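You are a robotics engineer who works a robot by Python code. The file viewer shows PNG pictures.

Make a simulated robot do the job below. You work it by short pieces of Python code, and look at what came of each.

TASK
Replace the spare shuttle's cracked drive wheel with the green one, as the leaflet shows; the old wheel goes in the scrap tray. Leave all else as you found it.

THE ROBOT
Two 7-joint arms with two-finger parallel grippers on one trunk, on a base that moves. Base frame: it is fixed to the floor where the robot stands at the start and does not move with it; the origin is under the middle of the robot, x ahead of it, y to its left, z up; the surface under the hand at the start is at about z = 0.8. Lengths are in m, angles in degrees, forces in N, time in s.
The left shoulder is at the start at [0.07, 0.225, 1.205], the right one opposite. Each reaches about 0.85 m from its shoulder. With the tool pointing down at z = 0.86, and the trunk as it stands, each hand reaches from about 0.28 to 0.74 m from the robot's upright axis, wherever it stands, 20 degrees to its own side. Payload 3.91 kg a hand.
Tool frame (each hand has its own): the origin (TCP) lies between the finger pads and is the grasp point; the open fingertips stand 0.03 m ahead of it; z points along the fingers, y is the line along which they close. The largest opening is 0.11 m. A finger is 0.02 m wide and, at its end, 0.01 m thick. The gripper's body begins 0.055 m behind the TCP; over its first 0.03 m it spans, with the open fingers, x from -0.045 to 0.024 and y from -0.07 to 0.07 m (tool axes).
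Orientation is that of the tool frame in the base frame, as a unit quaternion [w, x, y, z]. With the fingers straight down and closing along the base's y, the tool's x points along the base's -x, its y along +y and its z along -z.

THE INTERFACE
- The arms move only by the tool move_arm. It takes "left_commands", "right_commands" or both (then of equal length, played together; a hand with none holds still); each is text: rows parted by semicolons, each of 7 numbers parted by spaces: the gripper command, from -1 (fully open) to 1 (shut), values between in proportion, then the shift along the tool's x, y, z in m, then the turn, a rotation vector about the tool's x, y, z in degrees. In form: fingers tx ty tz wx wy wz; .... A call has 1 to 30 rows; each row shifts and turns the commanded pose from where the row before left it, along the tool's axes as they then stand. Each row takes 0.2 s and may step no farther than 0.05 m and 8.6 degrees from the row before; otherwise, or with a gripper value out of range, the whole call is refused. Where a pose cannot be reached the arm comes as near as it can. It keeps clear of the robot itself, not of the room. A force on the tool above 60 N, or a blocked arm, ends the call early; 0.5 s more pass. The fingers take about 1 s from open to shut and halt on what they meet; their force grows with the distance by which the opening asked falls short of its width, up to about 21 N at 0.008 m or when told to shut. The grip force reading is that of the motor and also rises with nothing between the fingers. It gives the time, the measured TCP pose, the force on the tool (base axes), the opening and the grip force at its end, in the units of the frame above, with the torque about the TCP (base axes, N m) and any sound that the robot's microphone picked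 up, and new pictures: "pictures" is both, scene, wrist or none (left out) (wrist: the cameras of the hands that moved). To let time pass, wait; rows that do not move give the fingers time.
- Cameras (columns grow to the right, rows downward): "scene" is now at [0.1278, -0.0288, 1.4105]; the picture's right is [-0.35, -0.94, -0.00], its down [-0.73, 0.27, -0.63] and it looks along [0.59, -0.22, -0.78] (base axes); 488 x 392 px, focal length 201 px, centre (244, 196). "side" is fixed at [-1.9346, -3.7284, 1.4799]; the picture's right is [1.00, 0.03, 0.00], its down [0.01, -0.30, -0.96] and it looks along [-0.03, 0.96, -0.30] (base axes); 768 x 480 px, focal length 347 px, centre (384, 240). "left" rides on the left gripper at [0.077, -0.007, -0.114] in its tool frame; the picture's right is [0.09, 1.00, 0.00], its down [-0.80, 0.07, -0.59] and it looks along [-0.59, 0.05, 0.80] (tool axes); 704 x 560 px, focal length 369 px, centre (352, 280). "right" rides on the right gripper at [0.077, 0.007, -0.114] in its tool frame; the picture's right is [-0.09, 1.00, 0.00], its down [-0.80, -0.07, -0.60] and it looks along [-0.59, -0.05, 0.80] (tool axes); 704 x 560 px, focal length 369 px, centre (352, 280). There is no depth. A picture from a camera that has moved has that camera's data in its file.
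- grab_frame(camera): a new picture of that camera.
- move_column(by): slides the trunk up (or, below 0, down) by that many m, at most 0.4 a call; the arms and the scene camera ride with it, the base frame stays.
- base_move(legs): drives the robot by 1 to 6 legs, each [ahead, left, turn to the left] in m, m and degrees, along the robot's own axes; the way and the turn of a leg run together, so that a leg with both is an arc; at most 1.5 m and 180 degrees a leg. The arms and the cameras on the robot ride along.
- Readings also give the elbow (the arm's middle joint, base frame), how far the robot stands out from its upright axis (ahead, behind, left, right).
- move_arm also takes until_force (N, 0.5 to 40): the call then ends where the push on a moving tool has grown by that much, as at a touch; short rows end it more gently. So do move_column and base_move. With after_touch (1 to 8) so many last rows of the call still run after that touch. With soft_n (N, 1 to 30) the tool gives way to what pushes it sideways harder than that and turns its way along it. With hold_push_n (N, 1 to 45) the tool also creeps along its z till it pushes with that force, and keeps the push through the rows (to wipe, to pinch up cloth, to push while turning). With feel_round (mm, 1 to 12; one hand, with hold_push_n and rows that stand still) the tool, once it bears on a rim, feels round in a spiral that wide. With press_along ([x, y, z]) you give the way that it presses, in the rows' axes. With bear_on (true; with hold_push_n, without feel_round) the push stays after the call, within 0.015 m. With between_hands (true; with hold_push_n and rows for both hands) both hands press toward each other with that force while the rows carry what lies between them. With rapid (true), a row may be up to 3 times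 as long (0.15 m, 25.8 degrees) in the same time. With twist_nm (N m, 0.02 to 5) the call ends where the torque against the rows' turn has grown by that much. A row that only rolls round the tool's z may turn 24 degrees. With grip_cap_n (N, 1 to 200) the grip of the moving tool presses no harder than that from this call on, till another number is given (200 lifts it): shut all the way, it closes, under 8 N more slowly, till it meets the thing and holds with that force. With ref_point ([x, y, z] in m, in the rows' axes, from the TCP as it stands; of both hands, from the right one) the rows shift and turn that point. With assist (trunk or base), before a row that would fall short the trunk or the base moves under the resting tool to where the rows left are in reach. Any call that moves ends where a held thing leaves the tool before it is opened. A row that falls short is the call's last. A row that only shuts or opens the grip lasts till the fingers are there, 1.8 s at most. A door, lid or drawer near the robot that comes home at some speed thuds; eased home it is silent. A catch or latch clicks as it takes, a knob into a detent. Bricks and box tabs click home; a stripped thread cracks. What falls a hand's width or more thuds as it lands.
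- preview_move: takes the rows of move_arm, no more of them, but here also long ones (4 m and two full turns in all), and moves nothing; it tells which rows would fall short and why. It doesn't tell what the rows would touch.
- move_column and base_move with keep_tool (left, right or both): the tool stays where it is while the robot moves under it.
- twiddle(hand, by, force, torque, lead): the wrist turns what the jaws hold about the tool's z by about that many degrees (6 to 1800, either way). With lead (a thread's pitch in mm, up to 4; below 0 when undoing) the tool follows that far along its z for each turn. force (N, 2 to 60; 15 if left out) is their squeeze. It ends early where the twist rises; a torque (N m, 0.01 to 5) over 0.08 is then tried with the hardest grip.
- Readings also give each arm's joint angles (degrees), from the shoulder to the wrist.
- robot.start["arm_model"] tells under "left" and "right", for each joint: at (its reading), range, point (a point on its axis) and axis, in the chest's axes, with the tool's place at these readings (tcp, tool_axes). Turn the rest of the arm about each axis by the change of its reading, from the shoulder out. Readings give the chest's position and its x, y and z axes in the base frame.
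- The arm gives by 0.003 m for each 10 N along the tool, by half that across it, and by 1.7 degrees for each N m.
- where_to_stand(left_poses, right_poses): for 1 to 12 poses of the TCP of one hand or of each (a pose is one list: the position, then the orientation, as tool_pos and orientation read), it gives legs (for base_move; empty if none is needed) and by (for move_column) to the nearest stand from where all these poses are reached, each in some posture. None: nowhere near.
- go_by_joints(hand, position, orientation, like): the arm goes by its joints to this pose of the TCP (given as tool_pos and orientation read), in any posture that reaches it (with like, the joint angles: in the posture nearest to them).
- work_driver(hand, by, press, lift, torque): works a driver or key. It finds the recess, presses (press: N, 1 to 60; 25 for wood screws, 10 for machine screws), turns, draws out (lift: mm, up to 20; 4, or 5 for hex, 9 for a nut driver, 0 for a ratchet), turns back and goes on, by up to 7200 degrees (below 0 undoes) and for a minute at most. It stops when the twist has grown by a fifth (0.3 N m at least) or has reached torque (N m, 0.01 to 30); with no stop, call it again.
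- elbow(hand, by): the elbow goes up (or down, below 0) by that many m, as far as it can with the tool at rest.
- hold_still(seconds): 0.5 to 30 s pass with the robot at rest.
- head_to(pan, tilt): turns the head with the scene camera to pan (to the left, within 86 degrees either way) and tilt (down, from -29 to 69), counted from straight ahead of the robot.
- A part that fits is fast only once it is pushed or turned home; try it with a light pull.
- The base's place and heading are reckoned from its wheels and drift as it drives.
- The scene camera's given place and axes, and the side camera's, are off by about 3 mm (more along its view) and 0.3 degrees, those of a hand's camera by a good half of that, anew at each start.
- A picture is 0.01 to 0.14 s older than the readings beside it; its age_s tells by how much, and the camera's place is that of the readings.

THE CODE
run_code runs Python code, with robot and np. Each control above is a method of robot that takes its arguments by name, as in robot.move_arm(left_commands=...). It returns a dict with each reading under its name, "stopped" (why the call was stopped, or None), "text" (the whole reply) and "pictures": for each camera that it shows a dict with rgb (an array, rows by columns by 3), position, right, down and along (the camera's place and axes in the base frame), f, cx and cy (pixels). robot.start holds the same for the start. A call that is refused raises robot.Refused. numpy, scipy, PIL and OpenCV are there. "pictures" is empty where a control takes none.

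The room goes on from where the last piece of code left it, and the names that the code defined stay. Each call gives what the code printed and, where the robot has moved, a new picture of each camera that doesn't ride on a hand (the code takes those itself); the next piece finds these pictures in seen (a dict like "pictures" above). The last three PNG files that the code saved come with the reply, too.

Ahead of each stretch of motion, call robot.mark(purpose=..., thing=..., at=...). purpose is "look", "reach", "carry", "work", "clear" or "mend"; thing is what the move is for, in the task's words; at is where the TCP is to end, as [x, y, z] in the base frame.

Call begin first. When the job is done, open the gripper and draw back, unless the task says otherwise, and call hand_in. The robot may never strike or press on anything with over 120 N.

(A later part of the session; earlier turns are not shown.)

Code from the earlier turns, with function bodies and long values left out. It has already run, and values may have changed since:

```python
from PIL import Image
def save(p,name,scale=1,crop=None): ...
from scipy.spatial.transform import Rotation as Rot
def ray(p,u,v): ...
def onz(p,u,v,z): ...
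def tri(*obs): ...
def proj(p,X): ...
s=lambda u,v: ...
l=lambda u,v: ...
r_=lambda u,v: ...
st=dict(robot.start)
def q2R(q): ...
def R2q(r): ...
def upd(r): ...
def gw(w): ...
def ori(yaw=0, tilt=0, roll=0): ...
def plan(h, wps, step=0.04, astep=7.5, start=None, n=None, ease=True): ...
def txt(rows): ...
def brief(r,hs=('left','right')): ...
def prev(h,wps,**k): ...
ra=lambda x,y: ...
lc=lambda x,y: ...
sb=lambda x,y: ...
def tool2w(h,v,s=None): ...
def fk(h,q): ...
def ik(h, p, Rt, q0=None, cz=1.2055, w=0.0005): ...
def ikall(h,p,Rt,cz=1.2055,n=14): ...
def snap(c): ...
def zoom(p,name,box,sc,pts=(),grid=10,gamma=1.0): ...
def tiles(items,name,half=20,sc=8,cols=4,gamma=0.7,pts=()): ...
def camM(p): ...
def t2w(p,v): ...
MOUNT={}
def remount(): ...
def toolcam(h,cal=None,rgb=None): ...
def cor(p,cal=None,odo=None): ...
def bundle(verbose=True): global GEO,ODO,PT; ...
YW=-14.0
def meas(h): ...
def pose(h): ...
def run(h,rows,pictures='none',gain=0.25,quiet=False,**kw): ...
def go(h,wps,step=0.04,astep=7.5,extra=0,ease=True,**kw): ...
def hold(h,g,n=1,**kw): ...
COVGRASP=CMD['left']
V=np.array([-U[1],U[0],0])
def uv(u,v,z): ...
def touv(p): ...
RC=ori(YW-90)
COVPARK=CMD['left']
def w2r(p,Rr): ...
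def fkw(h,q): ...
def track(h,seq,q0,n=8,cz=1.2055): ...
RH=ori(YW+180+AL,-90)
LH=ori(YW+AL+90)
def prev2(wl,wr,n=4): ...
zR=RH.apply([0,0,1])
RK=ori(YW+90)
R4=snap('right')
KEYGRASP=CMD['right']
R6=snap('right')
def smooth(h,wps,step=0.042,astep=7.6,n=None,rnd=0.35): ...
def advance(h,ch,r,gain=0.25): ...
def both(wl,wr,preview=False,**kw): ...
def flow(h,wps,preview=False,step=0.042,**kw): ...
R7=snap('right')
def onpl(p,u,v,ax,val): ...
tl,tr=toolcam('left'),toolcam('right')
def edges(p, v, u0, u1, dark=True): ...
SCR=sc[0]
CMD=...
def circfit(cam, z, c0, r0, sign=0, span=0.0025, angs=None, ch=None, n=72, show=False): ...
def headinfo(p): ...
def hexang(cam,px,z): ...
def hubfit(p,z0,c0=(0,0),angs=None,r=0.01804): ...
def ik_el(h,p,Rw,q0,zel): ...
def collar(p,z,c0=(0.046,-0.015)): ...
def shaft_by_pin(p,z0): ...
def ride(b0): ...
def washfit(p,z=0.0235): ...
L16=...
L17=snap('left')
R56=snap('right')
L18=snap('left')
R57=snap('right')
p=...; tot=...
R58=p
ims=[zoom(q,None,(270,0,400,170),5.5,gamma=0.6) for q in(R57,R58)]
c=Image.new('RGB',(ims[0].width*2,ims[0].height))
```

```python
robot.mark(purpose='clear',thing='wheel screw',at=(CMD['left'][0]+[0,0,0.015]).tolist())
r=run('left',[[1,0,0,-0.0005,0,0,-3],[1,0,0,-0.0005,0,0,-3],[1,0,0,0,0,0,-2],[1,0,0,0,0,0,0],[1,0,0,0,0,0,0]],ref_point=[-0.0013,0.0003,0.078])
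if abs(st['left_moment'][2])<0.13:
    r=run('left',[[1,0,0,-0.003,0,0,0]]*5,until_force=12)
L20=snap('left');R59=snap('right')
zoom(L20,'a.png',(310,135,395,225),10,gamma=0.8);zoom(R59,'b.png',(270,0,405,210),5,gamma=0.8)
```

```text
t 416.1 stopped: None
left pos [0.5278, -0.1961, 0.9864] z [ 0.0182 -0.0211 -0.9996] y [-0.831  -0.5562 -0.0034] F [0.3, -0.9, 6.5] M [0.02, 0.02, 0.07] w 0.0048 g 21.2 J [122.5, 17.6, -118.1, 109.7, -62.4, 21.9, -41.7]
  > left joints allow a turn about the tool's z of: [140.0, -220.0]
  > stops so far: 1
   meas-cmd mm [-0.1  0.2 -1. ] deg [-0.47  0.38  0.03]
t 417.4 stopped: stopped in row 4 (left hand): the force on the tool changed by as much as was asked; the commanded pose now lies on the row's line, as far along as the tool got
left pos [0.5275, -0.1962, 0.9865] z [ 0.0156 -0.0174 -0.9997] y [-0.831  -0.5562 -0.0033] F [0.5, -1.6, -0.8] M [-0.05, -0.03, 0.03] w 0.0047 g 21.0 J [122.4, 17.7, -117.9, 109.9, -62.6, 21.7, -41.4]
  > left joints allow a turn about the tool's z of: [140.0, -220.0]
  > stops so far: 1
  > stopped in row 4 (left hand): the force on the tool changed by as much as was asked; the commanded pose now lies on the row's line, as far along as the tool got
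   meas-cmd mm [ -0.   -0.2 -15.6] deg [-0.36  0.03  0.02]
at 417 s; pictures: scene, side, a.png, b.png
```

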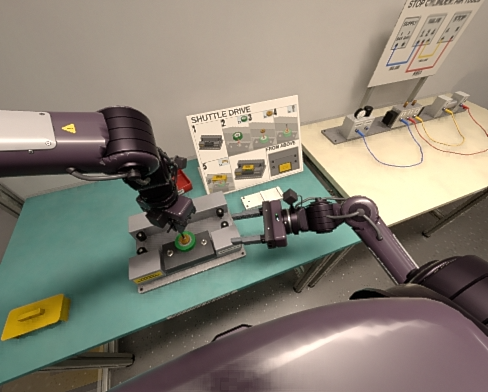

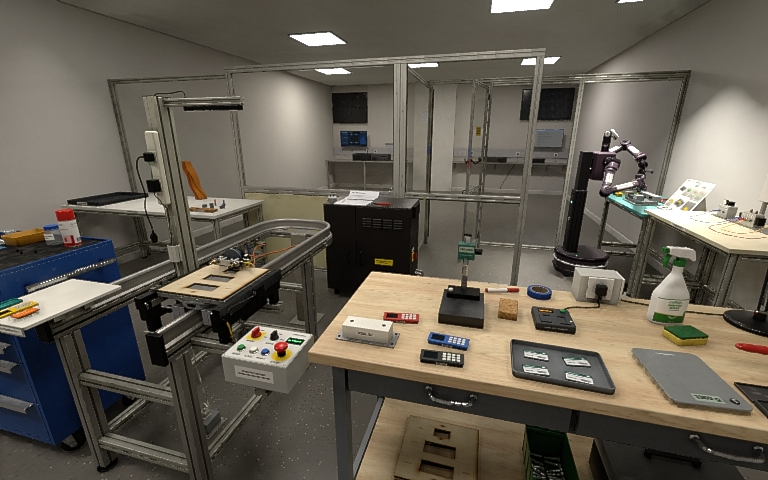

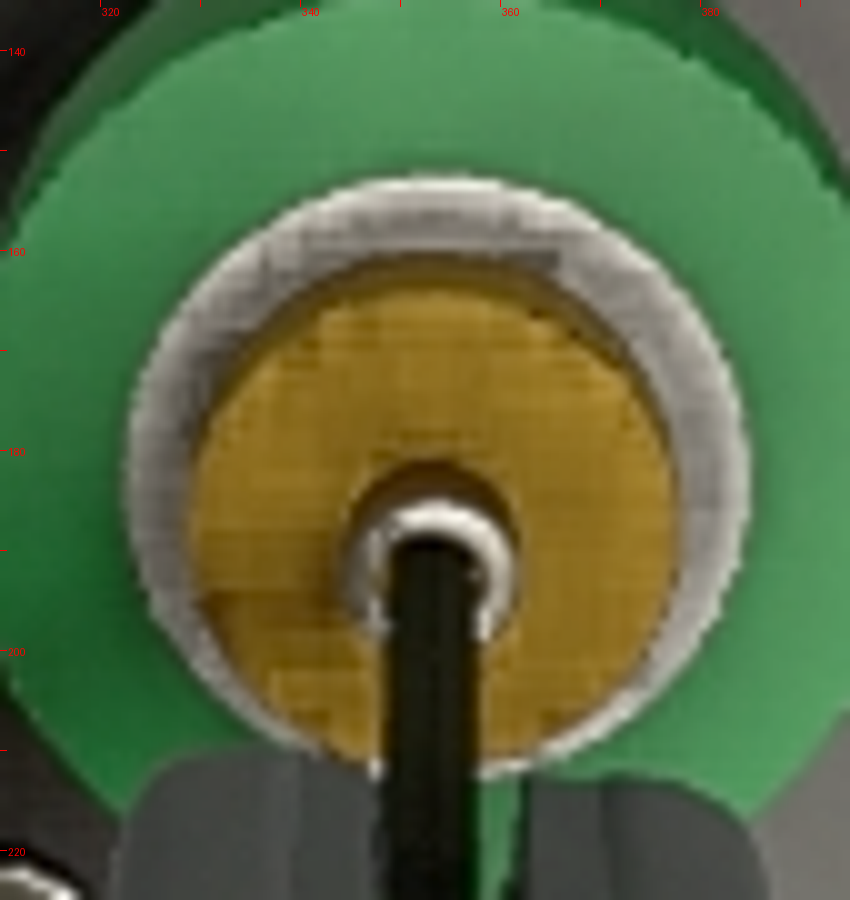

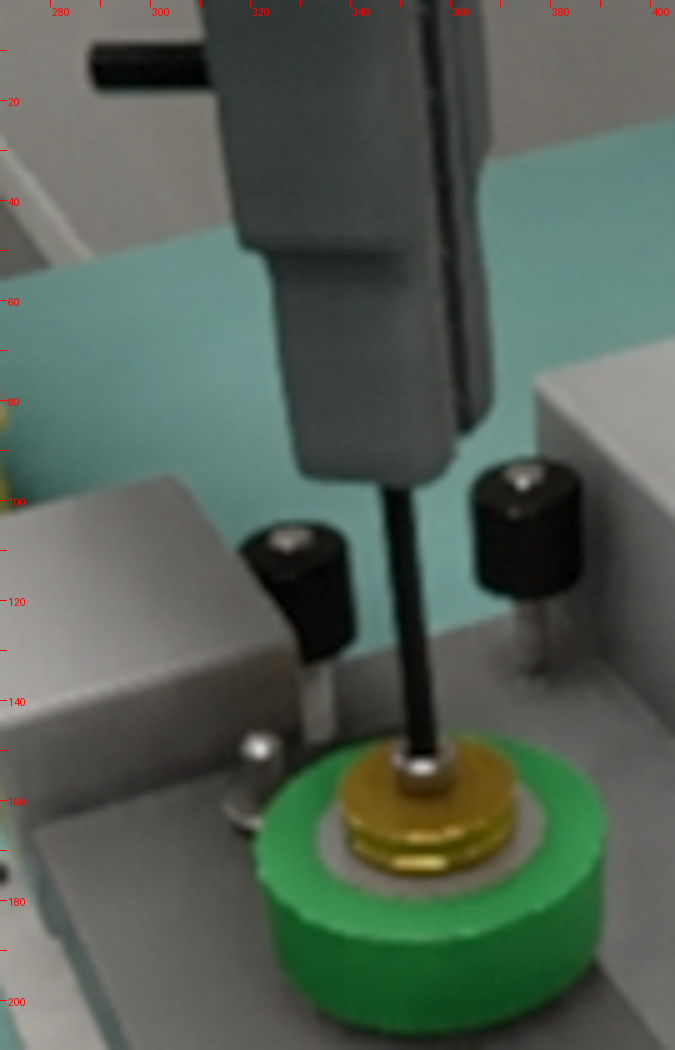

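```python
p0,R0=CMD['left'];zt=R0.apply([0,0,1]);ax=np.cross(zt,[0,0,-1.]);rv=np.degrees(R0.inv().apply(ax))*0.8;print(rv)
r=run('left',[[1,0,0,0,rv[0]/2,rv[1]/2,-0.75],[1,0,0,0,rv[0]/2,rv[1]/2,-0.75],[1,0,0,0,0,0,0],[1,0,0,0,0,0,0]],ref_point=[-0.0013,0.0003,0.078]);CMD['left']=meas('left')
r=run('left',[[1,0,0,-0.003,0,0,0]]*5,until_force=16)
L21=snap('left');R60=snap('right')
zoom(L21,'a.png',(310,135,395,225),10,gamma=0.8);zoom(R60,'b.png',(270,0,405,210),5,gamma=0.8)
```

```text
[-0.1516 -1.0622  0.    ]
t 418.3 stopped: None
left pos [0.5287, -0.199, 0.9873] z [ 0.0001  0.0045 -1.    ] y [-0.8153 -0.5791 -0.0026] F [0.1, -1.1, -0.4] M [-0.03, 0.01, -0.01] w 0.0046 g 20.8 J [122.1, 16.4, -117.9, 108.1, -63.7, 23.4, -40.7]
  > left joints allow a turn about the tool's z of: [150.0, -220.0]
  > stops so far: 1
   meas-cmd mm [ 1.2 -2.8  0.8] deg [ 0.13 -0.48 -0.09]
t 419.7 stopped: None
left pos [0.5296, -0.1976, 1.0019] z [ 0.0045  0.0044 -1.    ] y [-0.8153 -0.579  -0.0062] F [-0.6, -0.6, -0.8] M [0.02, -0.01, -0.02] w 0.0046 g 20.8 J [123.7, 16.9, -116.8, 108.2, -64.9, 25.3, -41.1]
  > left joints allow a turn about the tool's z of: [150.0, -220.0]
  > stops so far: 1
   meas-cmd mm [ 0.9  1.5 -0.4] deg [ 0.21  0.15 -0.  ]
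at 420 s; pictures: scene, side, a.png, b.png
```

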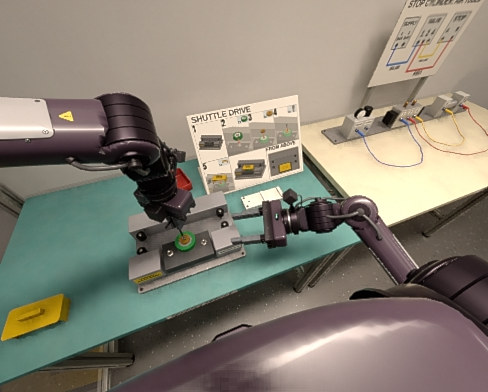

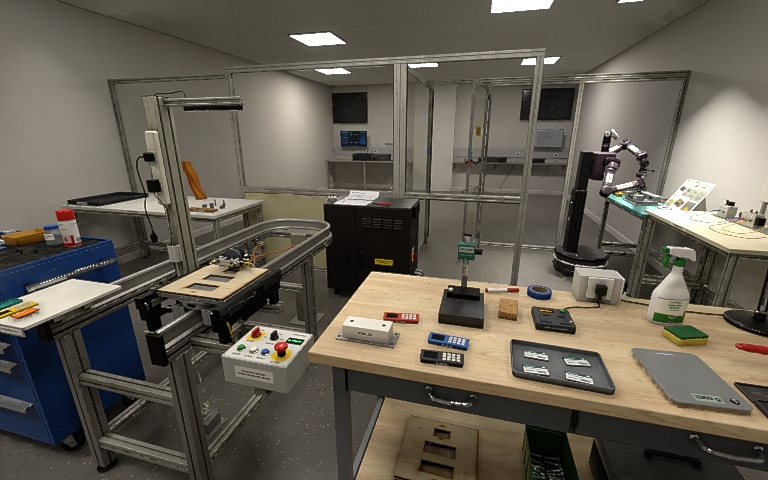

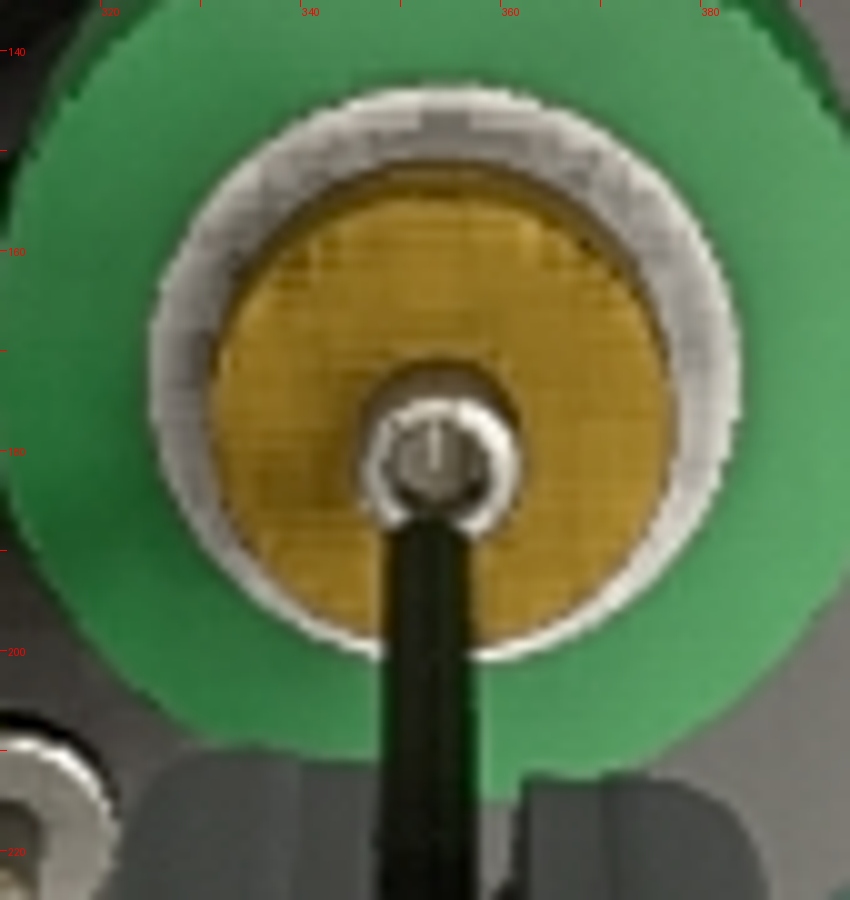

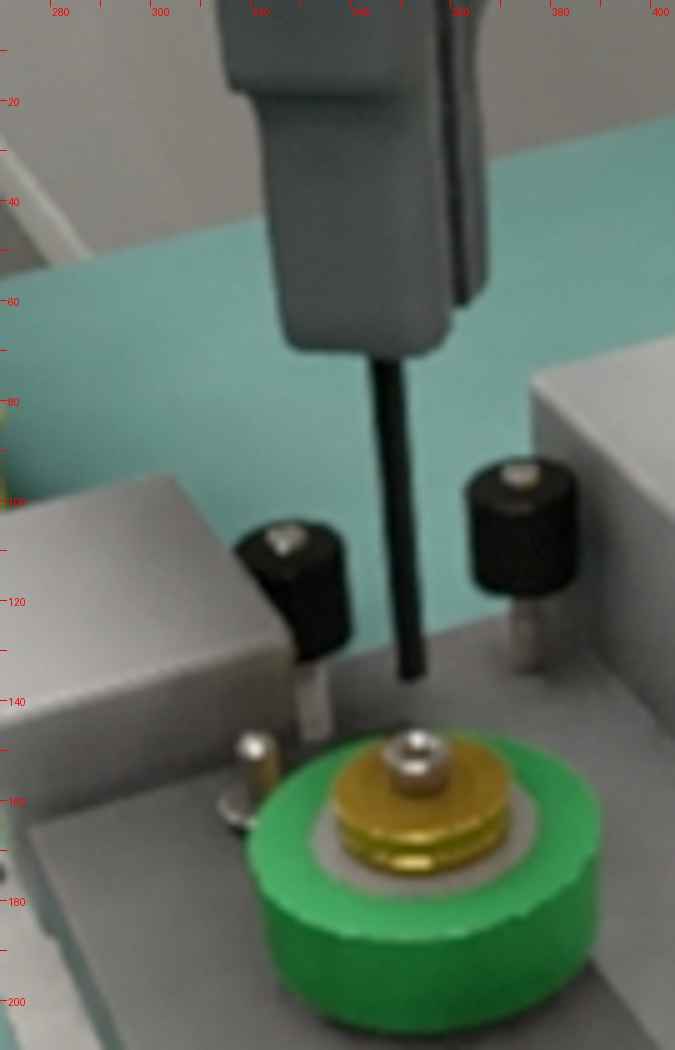

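```python
G2=np.array([SCR[0],SCR[1],0.99]);pL=G2+[0,0,0.0735]-LH.apply([-0.0015,0,0]);RHP2=G2-0.0225*zR
robot.mark(purpose='carry',thing='hex key',at=RHP2.tolist())
wl=[(pL,LH)];wr=[(RHP2-0.07*zR,RH,gw(0.035)),(RHP2-0.025*zR,RH,gw(0.03))]
t=both(wl,wr,preview=True)
if 'every' in t:
    r=both(wl,wr);print('elbow',touv(np.array(st['right_elbow'])))
    L22=snap('left');R61=snap('right')
    zoom(L22,'a.png',(300,130,450,260),6,gamma=0.8);zoom(R61,'b.png',(270,40,430,280),4,gamma=0.8)
```

```text
6 every row is in reach
   left meas-cmd mm [0.8 2.1 0.8] deg [-0.22  0.07  0.44]
   right meas-cmd mm [-0.9 -0.9  1.3] deg [-0.08  0.19  0.18]
t 421.7 stopped: None
left pos [0.5291, -0.1961, 1.0643] z [-0.0012 -0.0038 -1.    ] y [-0.5656 -0.8247  0.0038] F [0.1, 0.5, -0.1] M [-0.02, 0.02, -0.05] w 0.0046 g 21.3 J [129.2, 18.7, -112.1, 106.8, -70.9, 32.9, -23.8]
right pos [0.4996, -0.2377, 0.9913] z [0.5603 0.8283 0.0032] y [ 0.8283 -0.5603 -0.0031] F [-0.7, 0.6, 0.3] M [0.01, 0.02, -0.03] w 0.0309 g 0.0 J [-8.9, 19.2, -5.8, 121.1, -56.5, 5.3, -154.0]
  > left joints allow a turn about the tool's z of: [160.0, -200.0]
  > right joints allow a turn about the tool's z of: [330.0, -20.0]
  > stops so far: 1
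elbow [ 0.1766 -0.4204  0.9249]
at 422 s; pictures: scene, side, a.png, b.png
```

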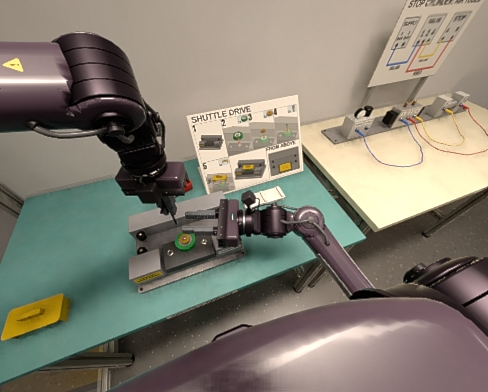

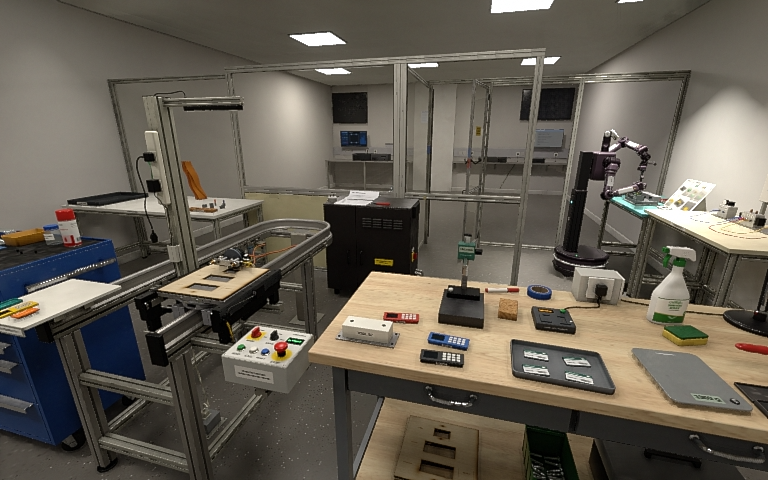

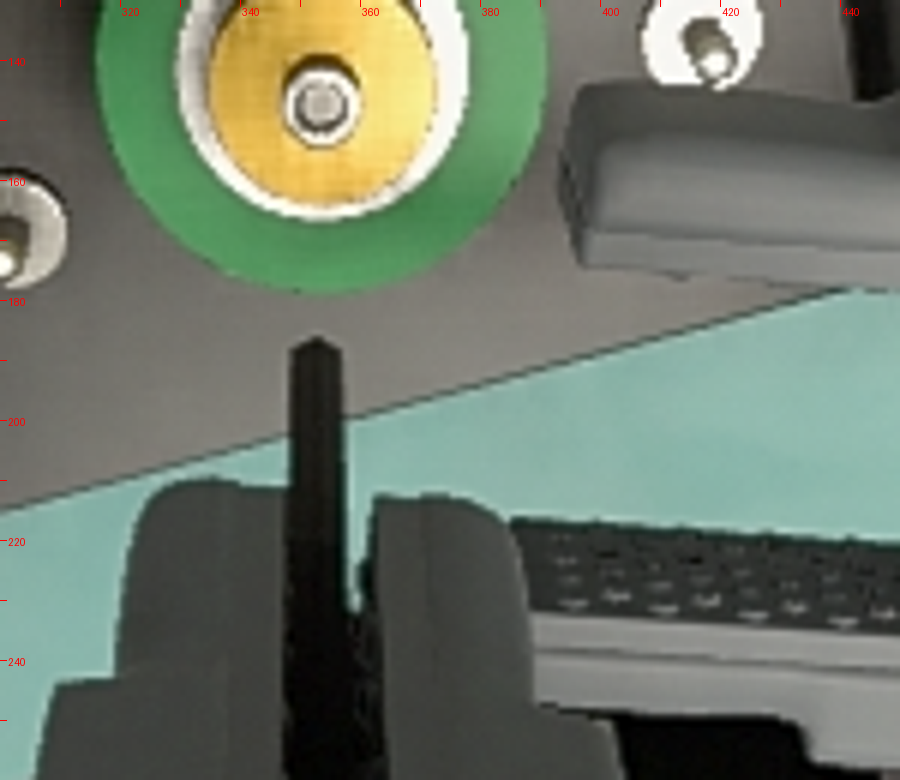

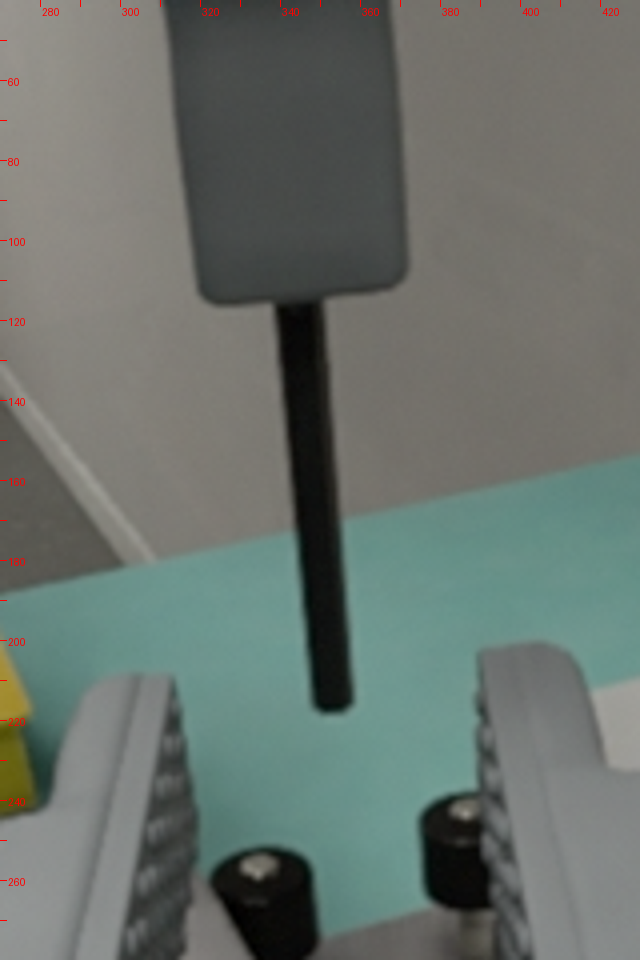

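```python
cl,cr=cor(L22),cor(R61)
tip=tri((cl,352.6,190.8),(cr,353,216));print(tip)
t_,M_=MOUNT['right'];Mw=camM(cr);tcr=toolcam('right');Rw=Mw@camM(tcr).T
tipR=Rw.T@(tip[0]-cr['position'])+tcr['position'];print('tip in right tool',tipR,onz(tr,353,216,tipR[2]),onz(tr,345,118,tipR[2]))
fing=tri((cl,397,174.3),(cr,389.5,202.3))[0];print('finger corner in right tool',Rw.T@(fing-cr['position'])+tcr['position'])
k=onz(tr,353,216,tipR[2]);d=np.array([k[0]+0.005,k[1],tipR[2]-0.023]);print(d)
r=run('right',[[gw(0.026),d[0]*0.5,d[1]*0.5,d[2]*0.3,0,0,0],[gw(0.02),d[0]*0.5,d[1]*0.5,d[2]*0.45,0,0,0],[gw(0.016),0,0,d[2]*0.25,0,0,0]],until_force=4)
R62=snap('right');L23=snap('left')
tiles([(R4,350,220),(R62,350,220),(L23,360,200)],'a.png',half=50,sc=5)
```

```text
(array([ 0.5276, -0.1951,  0.9857]), [0.0006363918964705445, 0.0006363918964706148])
tip in right tool [-0.0057 -0.0012  0.0508] [-0.006  -0.0006  0.0508] [0.0395 0.     0.0508]
finger corner in right tool [0.0095 0.0155 0.0304]
[-0.001  -0.0006  0.0278]
t 423.2 stopped: None
right pos [0.5143, -0.2116, 0.9889] z [0.5619 0.8272 0.005 ] y [ 0.8272 -0.5619  0.0026] F [0.5, -0.7, -0.1] M [0.02, -0.02, 0.0] w 0.0159 g 0.0 J [-6.0, 16.7, -10.6, 118.7, -54.4, 1.9, -155.9]
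  > right joints allow a turn about the tool's z of: [220.0, -20.0]
  > stops so far: 1
   meas-cmd mm [-1.1  2.  -0.4] deg [-0.17  0.24 -0.2 ]
at 423 s; pictures: scene, side, a.png
```

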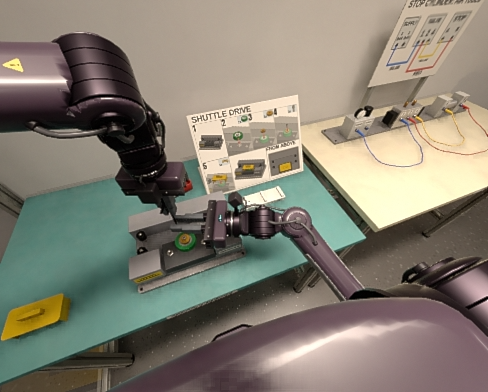

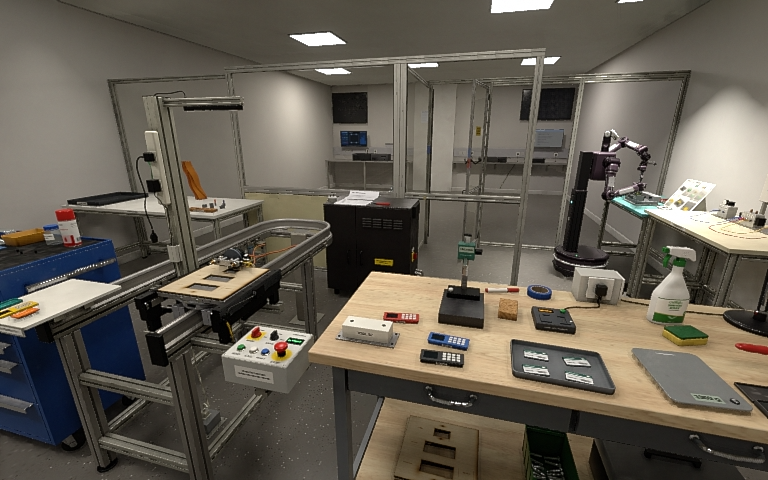

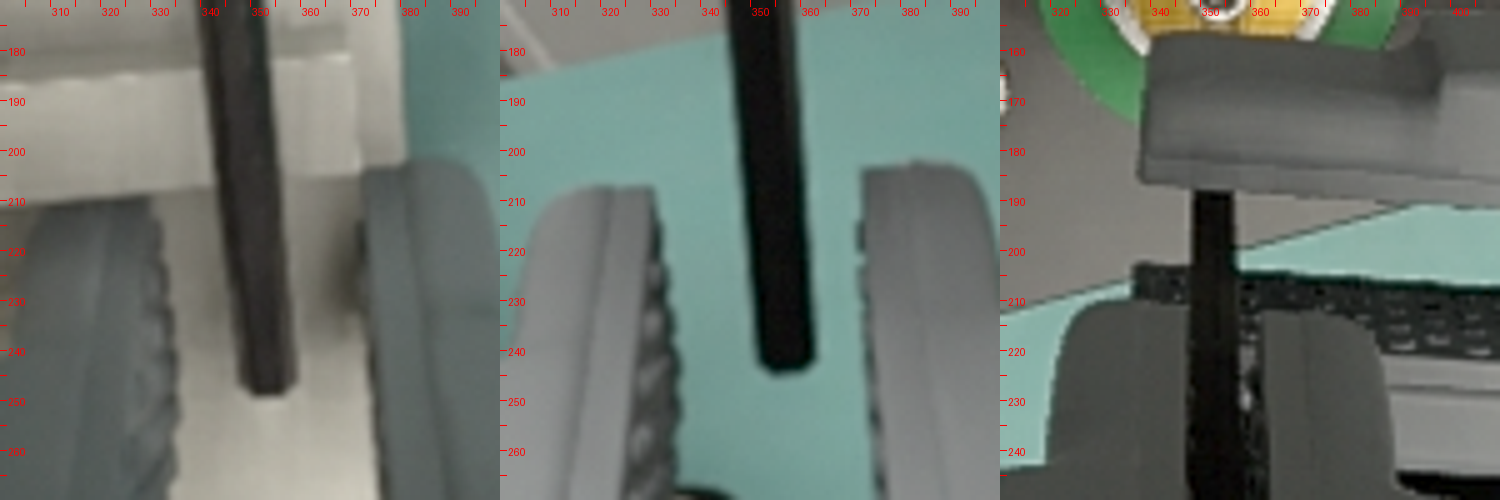

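```python
r=run('right',[[gw(0.014),0.002,0.0016,0,0,0,0],[1,0,0,0,0,0,0],[1,0,0,0,0,0,0]]);brief(r,('left',))
ok=0.003<st['right_gripper_width']<0.0065 and st['right_grasp_force']>15
if ok:
    robot.mark(purpose='clear',thing='hex key',at=(CMD['left'][0]+[0,0,0.06]).tolist())
    r=run('left',[[gw(0.022),0,0,0,0,0,0],[gw(0.026),0,0,-0.012,0,0,0],[gw(0.03),0,0,-0.03,0,0,0],[gw(0.032),0,0,-0.02,0,0,0]])
R63=snap('right');L24=snap('left')
a=zoom(R7,None,(280,0,400,270),3.5);b=zoom(R63,None,(280,0,400,270),3.5);c_=zoom(L24,None,(300,90,420,360),3.5)
c=Image.new('RGB',(a.width*3,a.height));c.paste(a,(0,0));c.paste(b,(a.width,0));c.paste(c_,(2*a.width,0));c.save('a.png')
q0=np.array(st['right_joint angles']);tgt=uv(0.64,-0.335,0.96)
q1,e,mg,el=ik('right',*w2r(tgt,RK),[110,40,-120,90,-70,15,45]);print(q0,q1,e)
for t_ in np.linspace(0,1,11):
    x,Rr,pts=fkw('right',q0+(q1-q0)*t_);print(round(t_,1),touv(x).round(3),'key',touv(x+Rr.apply([0.087,0,0.022])).round(3),'elbow',touv(pts[3]).round(2))
```

```text
t 424.3 stopped: None
right pos [0.5155, -0.2133, 0.9906] z [0.5603 0.8283 0.0044] y [ 0.8283 -0.5603  0.0007] F [-1.1, -0.7, -0.3] M [-0.02, 0.02, 0.02] w 0.0042 g 20.4 J [-5.7, 16.8, -10.4, 118.8, -54.5, 1.9, -155.3]
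  > right joints allow a turn about the tool's z of: [220.0, -20.0]
  > stops so far: 1
   meas-cmd mm [-0.9  0.7 -0.6] deg [-0.02  0.15 -0.04]
t 424.3 stopped: None
left pos [0.5292, -0.1961, 1.0641] z [-0.0012 -0.0038 -1.    ] y [-0.5656 -0.8247  0.0038] F [1.0, -0.2, -0.4] M [-0.02, -0.05, -0.02] w 0.0046 g 21.9 J [129.2, 18.8, -112.0, 106.9, -70.8, 32.7, -23.8]
  > right joints allow a turn about the tool's z of: [220.0, -20.0]
  > stops so far: 1
t 426.6 stopped: None
left pos [0.5293, -0.1946, 1.1265] z [ 0.0026 -0.005  -1.    ] y [-0.5619 -0.8272  0.0026] F [0.1, -0.3, -0.6] M [-0.03, -0.02, -0.01] w 0.0315 g 0.0 J [139.8, 17.3, -114.3, 104.2, -70.6, 43.4, -25.7]
  > left joints allow a turn about the tool's z of: [170.0, -200.0]
  > stops so far: 1
   meas-cmd mm [0.8 3.  0.8] deg [-0.1   0.27  0.08]
[  -5.7   16.8  -10.4  118.7  -54.5    2.  -155.4] [ 117.2269   39.835  -126.2388   96.2224  -69.8834   18.6364   52.9115] 7.461251809868018e-05
0.0 [ 0.548 -0.08   0.993] key [ 0.555 -0.059  1.08 ] elbow [ 0.19 -0.41  0.92]
0.1 [ 0.525 -0.024  1.018] key [ 0.548 -0.005  1.103] elbow [ 0.25 -0.42  0.93]
0.2 [0.496 0.013 1.024] key [0.535 0.044 1.098] elbow [ 0.31 -0.42  0.95]
0.3 [0.471 0.03  1.009] key [0.523 0.079 1.065] elbow [ 0.36 -0.43  0.98]
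0.4 [0.459 0.027 0.981] key [0.52  0.087 1.009] elbow [ 0.4  -0.44  1.01]
0.5 [0.465 0.003 0.948] key [0.534 0.06  0.944] elbow [ 0.43 -0.45  1.06]
0.6 [ 0.489 -0.039  0.92 ] key [ 0.564 -0.003  0.888] elbow [ 0.45 -0.46  1.11]
0.7 [ 0.525 -0.098  0.903] key [ 0.602 -0.097  0.857] elbow [ 0.46 -0.47  1.16]
0.8 [ 0.568 -0.169  0.904] key [ 0.635 -0.209  0.858] elbow [ 0.46 -0.48  1.22]
0.9 [ 0.609 -0.25   0.924] key [ 0.649 -0.323  0.889] elbow [ 0.44 -0.49  1.26]
1.0 [ 0.64  -0.335  0.96 ] key [ 0.64  -0.422  0.938] elbow [ 0.42 -0.5   1.31]
at 427 s; pictures: scene, side, a.png
```

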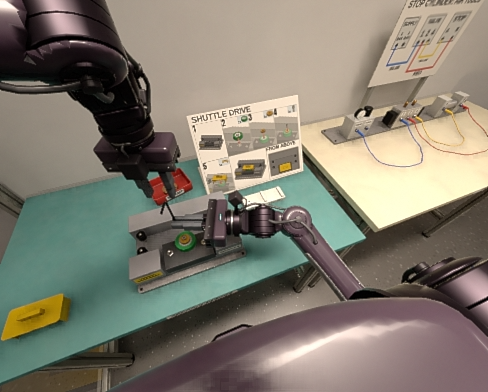

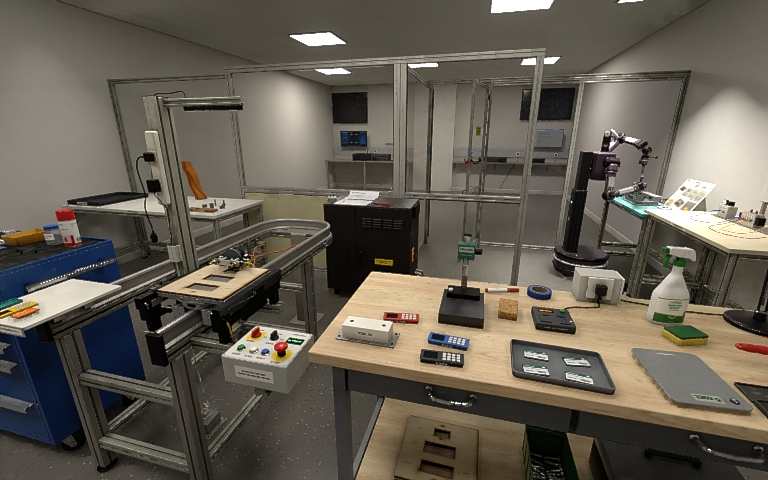

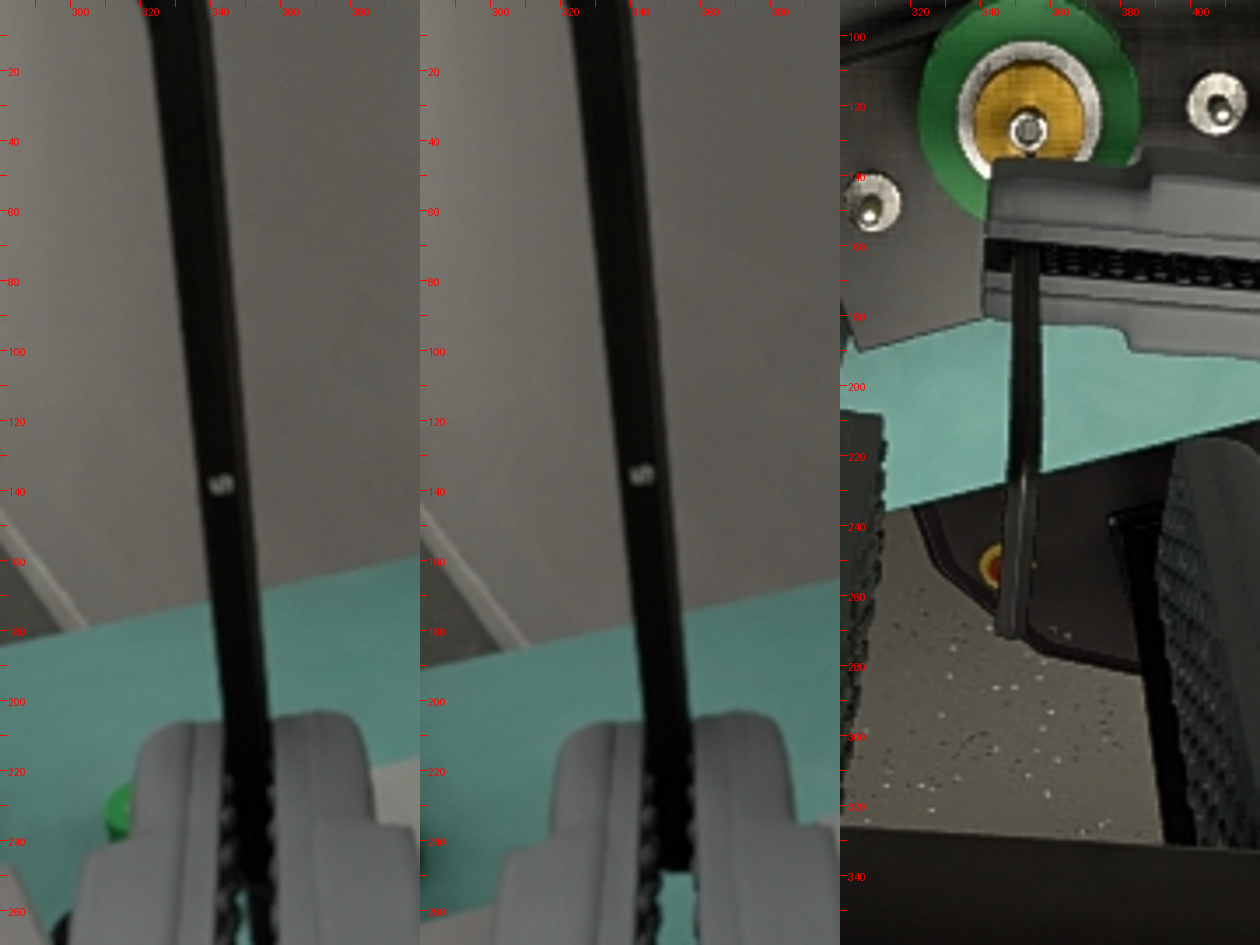

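```python
kp=KEYGRASP[0].copy();kp+=V*0.001;print(touv(kp))
def rk(t): return RK*Rot.from_rotvec((RK.inv()*RH).as_rotvec()*t)
wr=[(RHP2-0.06*zR+[0,0,0.005],rk(0.9)),(uv(0.645,-0.33,0.97),rk(0.2)),(kp*[1,1,0]+[0,0,0.92],RK),(kp*[1,1,0]+[0,0,0.872],RK)]
cp=COVPARK[0]*[1,1,0]
wl=[(G2+0.07*V+[0,0,0.135],ori(YW-185)),(uv(0.525,0.25,1.02),ori(YW-110)),(cp+[0,0,0.945],RC),(cp+[0,0,0.915],RC,gw(0.032))]
t=both(wl,wr,preview=True)
print(len(smooth('right',wr)))
prev('right',wr+[(kp,RK),(kp+[0,0,0.12],RK)])
```

```text
[ 0.6665 -0.3461  0.8479]
25 left hand would fall short: row 20, 21 (row 20: joint 3, 5 at its end (1 is at the shoulder); short by 0.012 m and 2.0 degrees; another posture of the arm reaches the last pose; with assist the robot looks for a place from which the rows are in reach)
25
every row is in reach
at 427 s; pictures: scene, side
```

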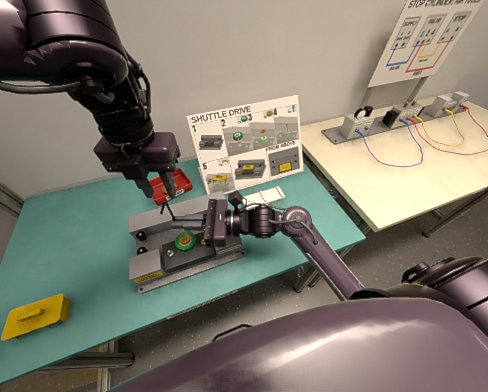

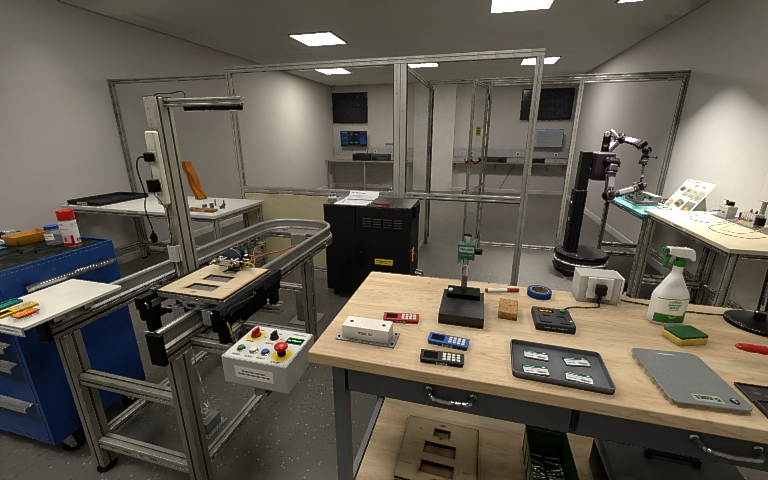

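```python
wl=[(G2+0.07*V+[0,0,0.135],ori(YW-185)),(uv(0.54,0.22,0.96),ori(YW-115)),(cp+[0,0,0.905],RC,gw(0.032))]
t=both(wl,wr,preview=True)
prev('left',wl+[(cp+[0,0,0.871],RC),(cp+[0,0,0.90],RC),(uv(0.54,0.2,0.97),RC),(uv(0.545,0.09,1.005),RC),(COVGRASP[0]+[0,0,0.05],RC),(COVGRASP[0],RC)])
if 'every' in t:
    robot.mark(purpose='carry',thing='hex key',at=kp.tolist())
    r=both(wl,wr);print('elbows',touv(np.array(st['left_elbow'])),touv(np.array(st['right_elbow'])))
    R64=snap('right');L25=snap('left')
    a=zoom(R6,None,(200,0,440,330),2.8);b=zoom(R64,None,(200,0,440,330),2.8)
    c=Image.new('RGB',(a.width*2,a.height));c.paste(a,(0,0));c.paste(b,(a.width,0));c.save('a.png')
    zoom(L25,'b.png',(250,40,470,330),3.5)
```

```text
25 every row is in reach
every row is in reach
   left meas-cmd mm [ 0.  -0.9 -0.5] deg [-0.06 -0.48 -0.19]
   right meas-cmd mm [0.2 0.1 1.2] deg [-0.23  0.11 -0.03]
t 433.2 stopped: None
left pos [0.5834, 0.1948, 0.9045] z [-0.001  -0.0084 -1.    ] y [ 0.9711 -0.2387  0.001 ] F [0.2, 0.1, -0.7] M [0.01, 0.04, 0.04] w 0.0317 g 0.2 J [121.2, 84.9, -130.1, 108.2, -80.2, -0.1, 22.7]
right pos [0.5632, -0.497, 0.8732] z [-0.0044 -0.0009 -1.    ] y [-0.9704  0.2414  0.004 ] F [0.0, -0.7, 0.0] M [0.01, 0.0, -0.05] w 0.0042 g 21.1 J [93.8, 40.7, -109.1, 83.6, -73.9, 4.5, 42.9]
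  > left joints allow a turn about the tool's z of: [190.0, -150.0]
  > right joints allow a turn about the tool's z of: [130.0, -230.0]
  > stops so far: 1
elbows [0.2446 0.4224 1.2204] [ 0.4423 -0.5081  1.2169]
at 433 s; pictures: scene, side, a.png, b.png
```

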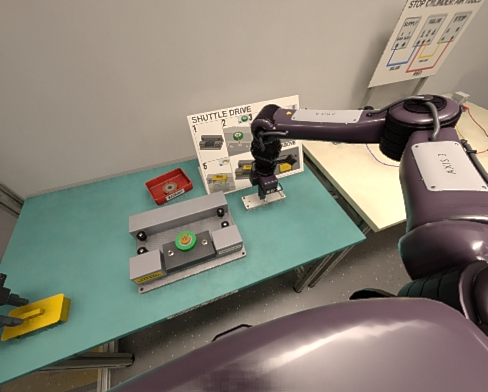

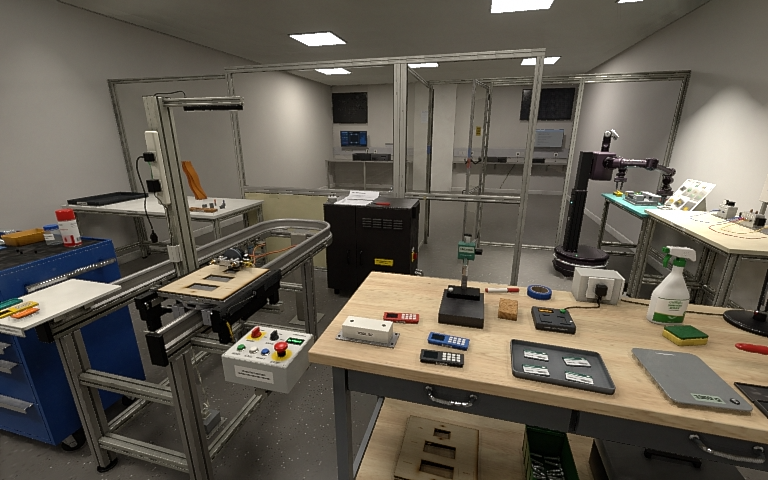

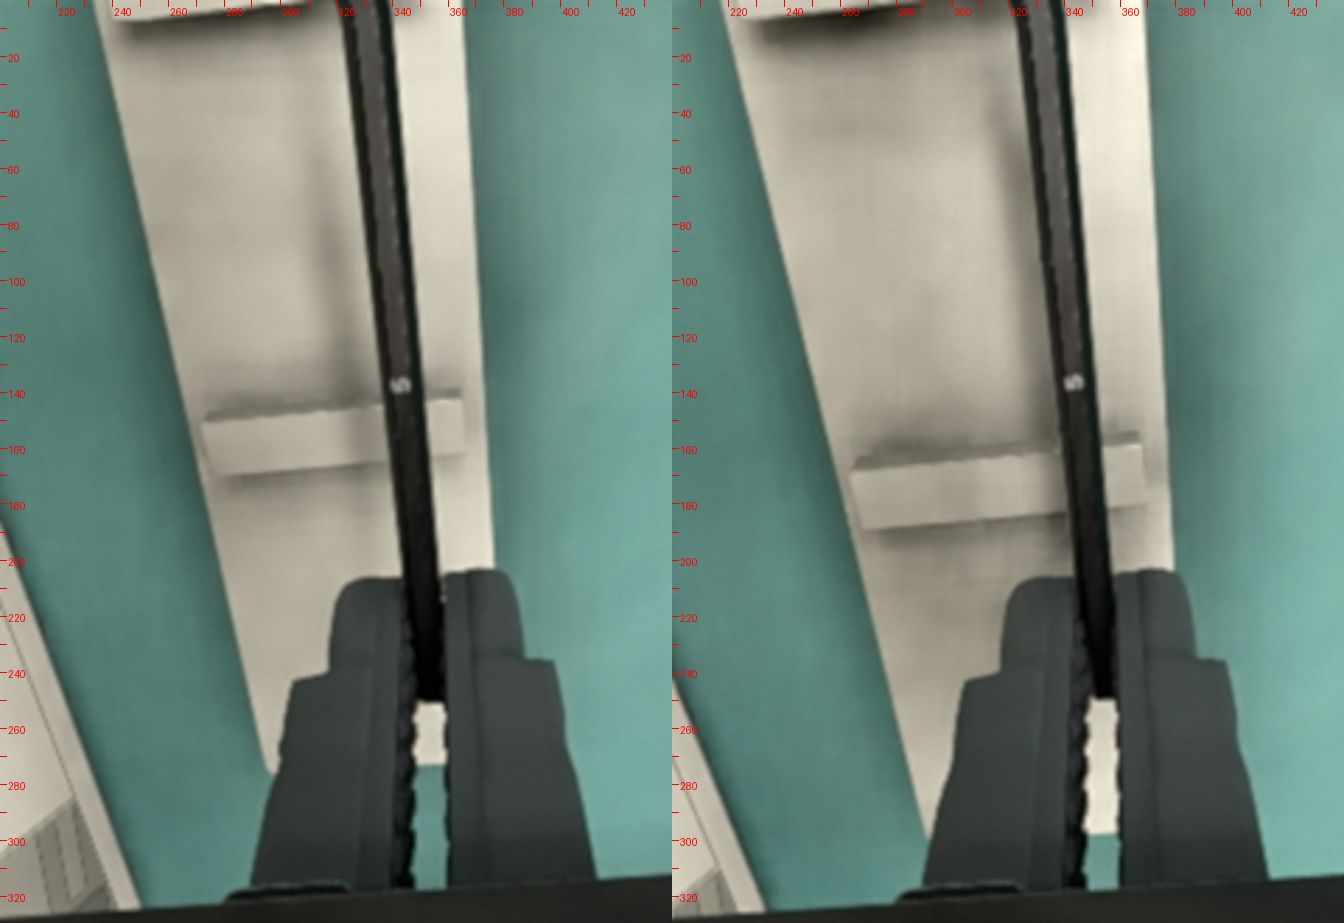

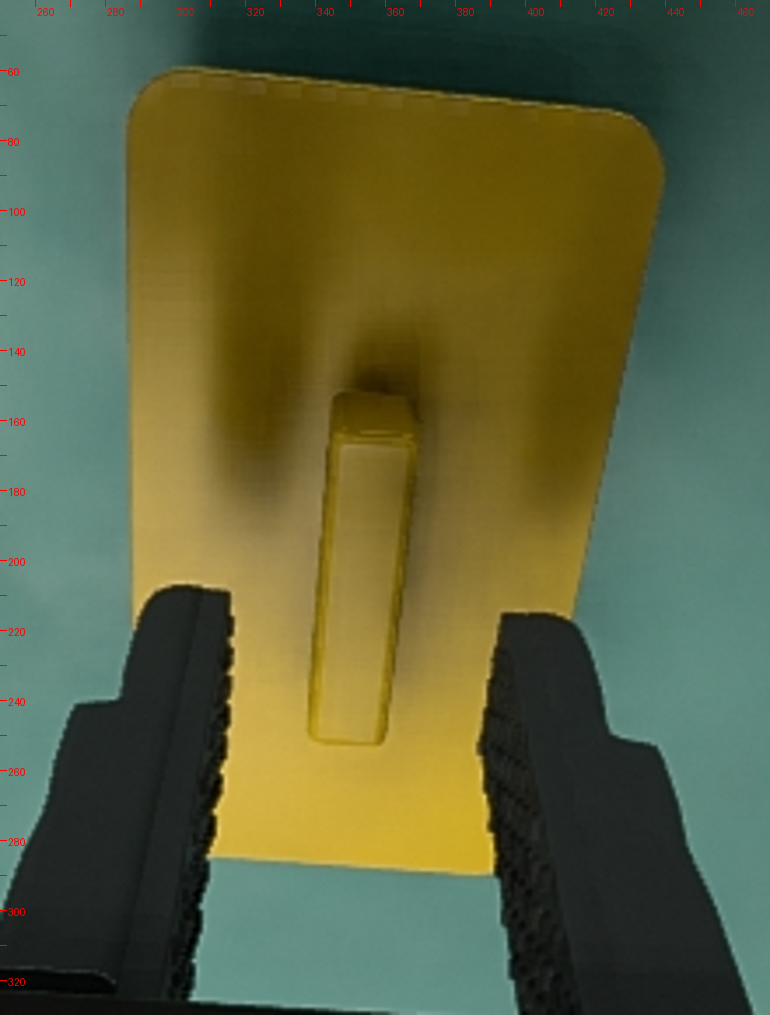

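```python
z=0.0505;a,b=onz(tr,267.5,189,z),onz(tr,368.5,180,z);print(a,b)
dx=0.5*(a[0]+b[0])-0.0125;dy=b[1]-0.0088;print(dx,dy)
r=run('right',[[1,dx,dy,0.008,0,0,0],[1,0,0,0.009,0,0,0]]+[[1,0,0,0.002,0,0,0]]*6,until_force=2.5)
R65=snap('right')
zoom(R65,'a.png',(200,0,440,330),2.8)
```

```text
[ 0.0116 -0.0394  0.0505] [0.0118 0.0081 0.0505]
-0.000780879866142805 -0.0006512166857277936
t 435.7 stopped: stopped in row 8 (right hand): the force on the tool changed by as much as was asked; the commanded pose now lies on the row's line, as far along as the tool got
right pos [0.5645, -0.4975, 0.8492] z [-0.0044 -0.0009 -1.    ] y [-0.9704  0.2414  0.004 ] F [0.2, 0.3, 0.2] M [-0.02, 0.01, 0.0] w 0.0042 g 21.3 J [92.2, 39.6, -111.5, 81.9, -70.4, 4.3, 42.7]
  > right joints allow a turn about the tool's z of: [130.0, -230.0]
  > stops so far: 1
  > stopped in row 8 (right hand): the force on the tool changed by as much as was asked; the commanded pose now lies on the row's line, as far along as the tool got
   meas-cmd mm [ 0.7 -1.1  5.9] deg [-0.17  0.08 -0.02]
at 436 s; pictures: scene, side, a.png
```

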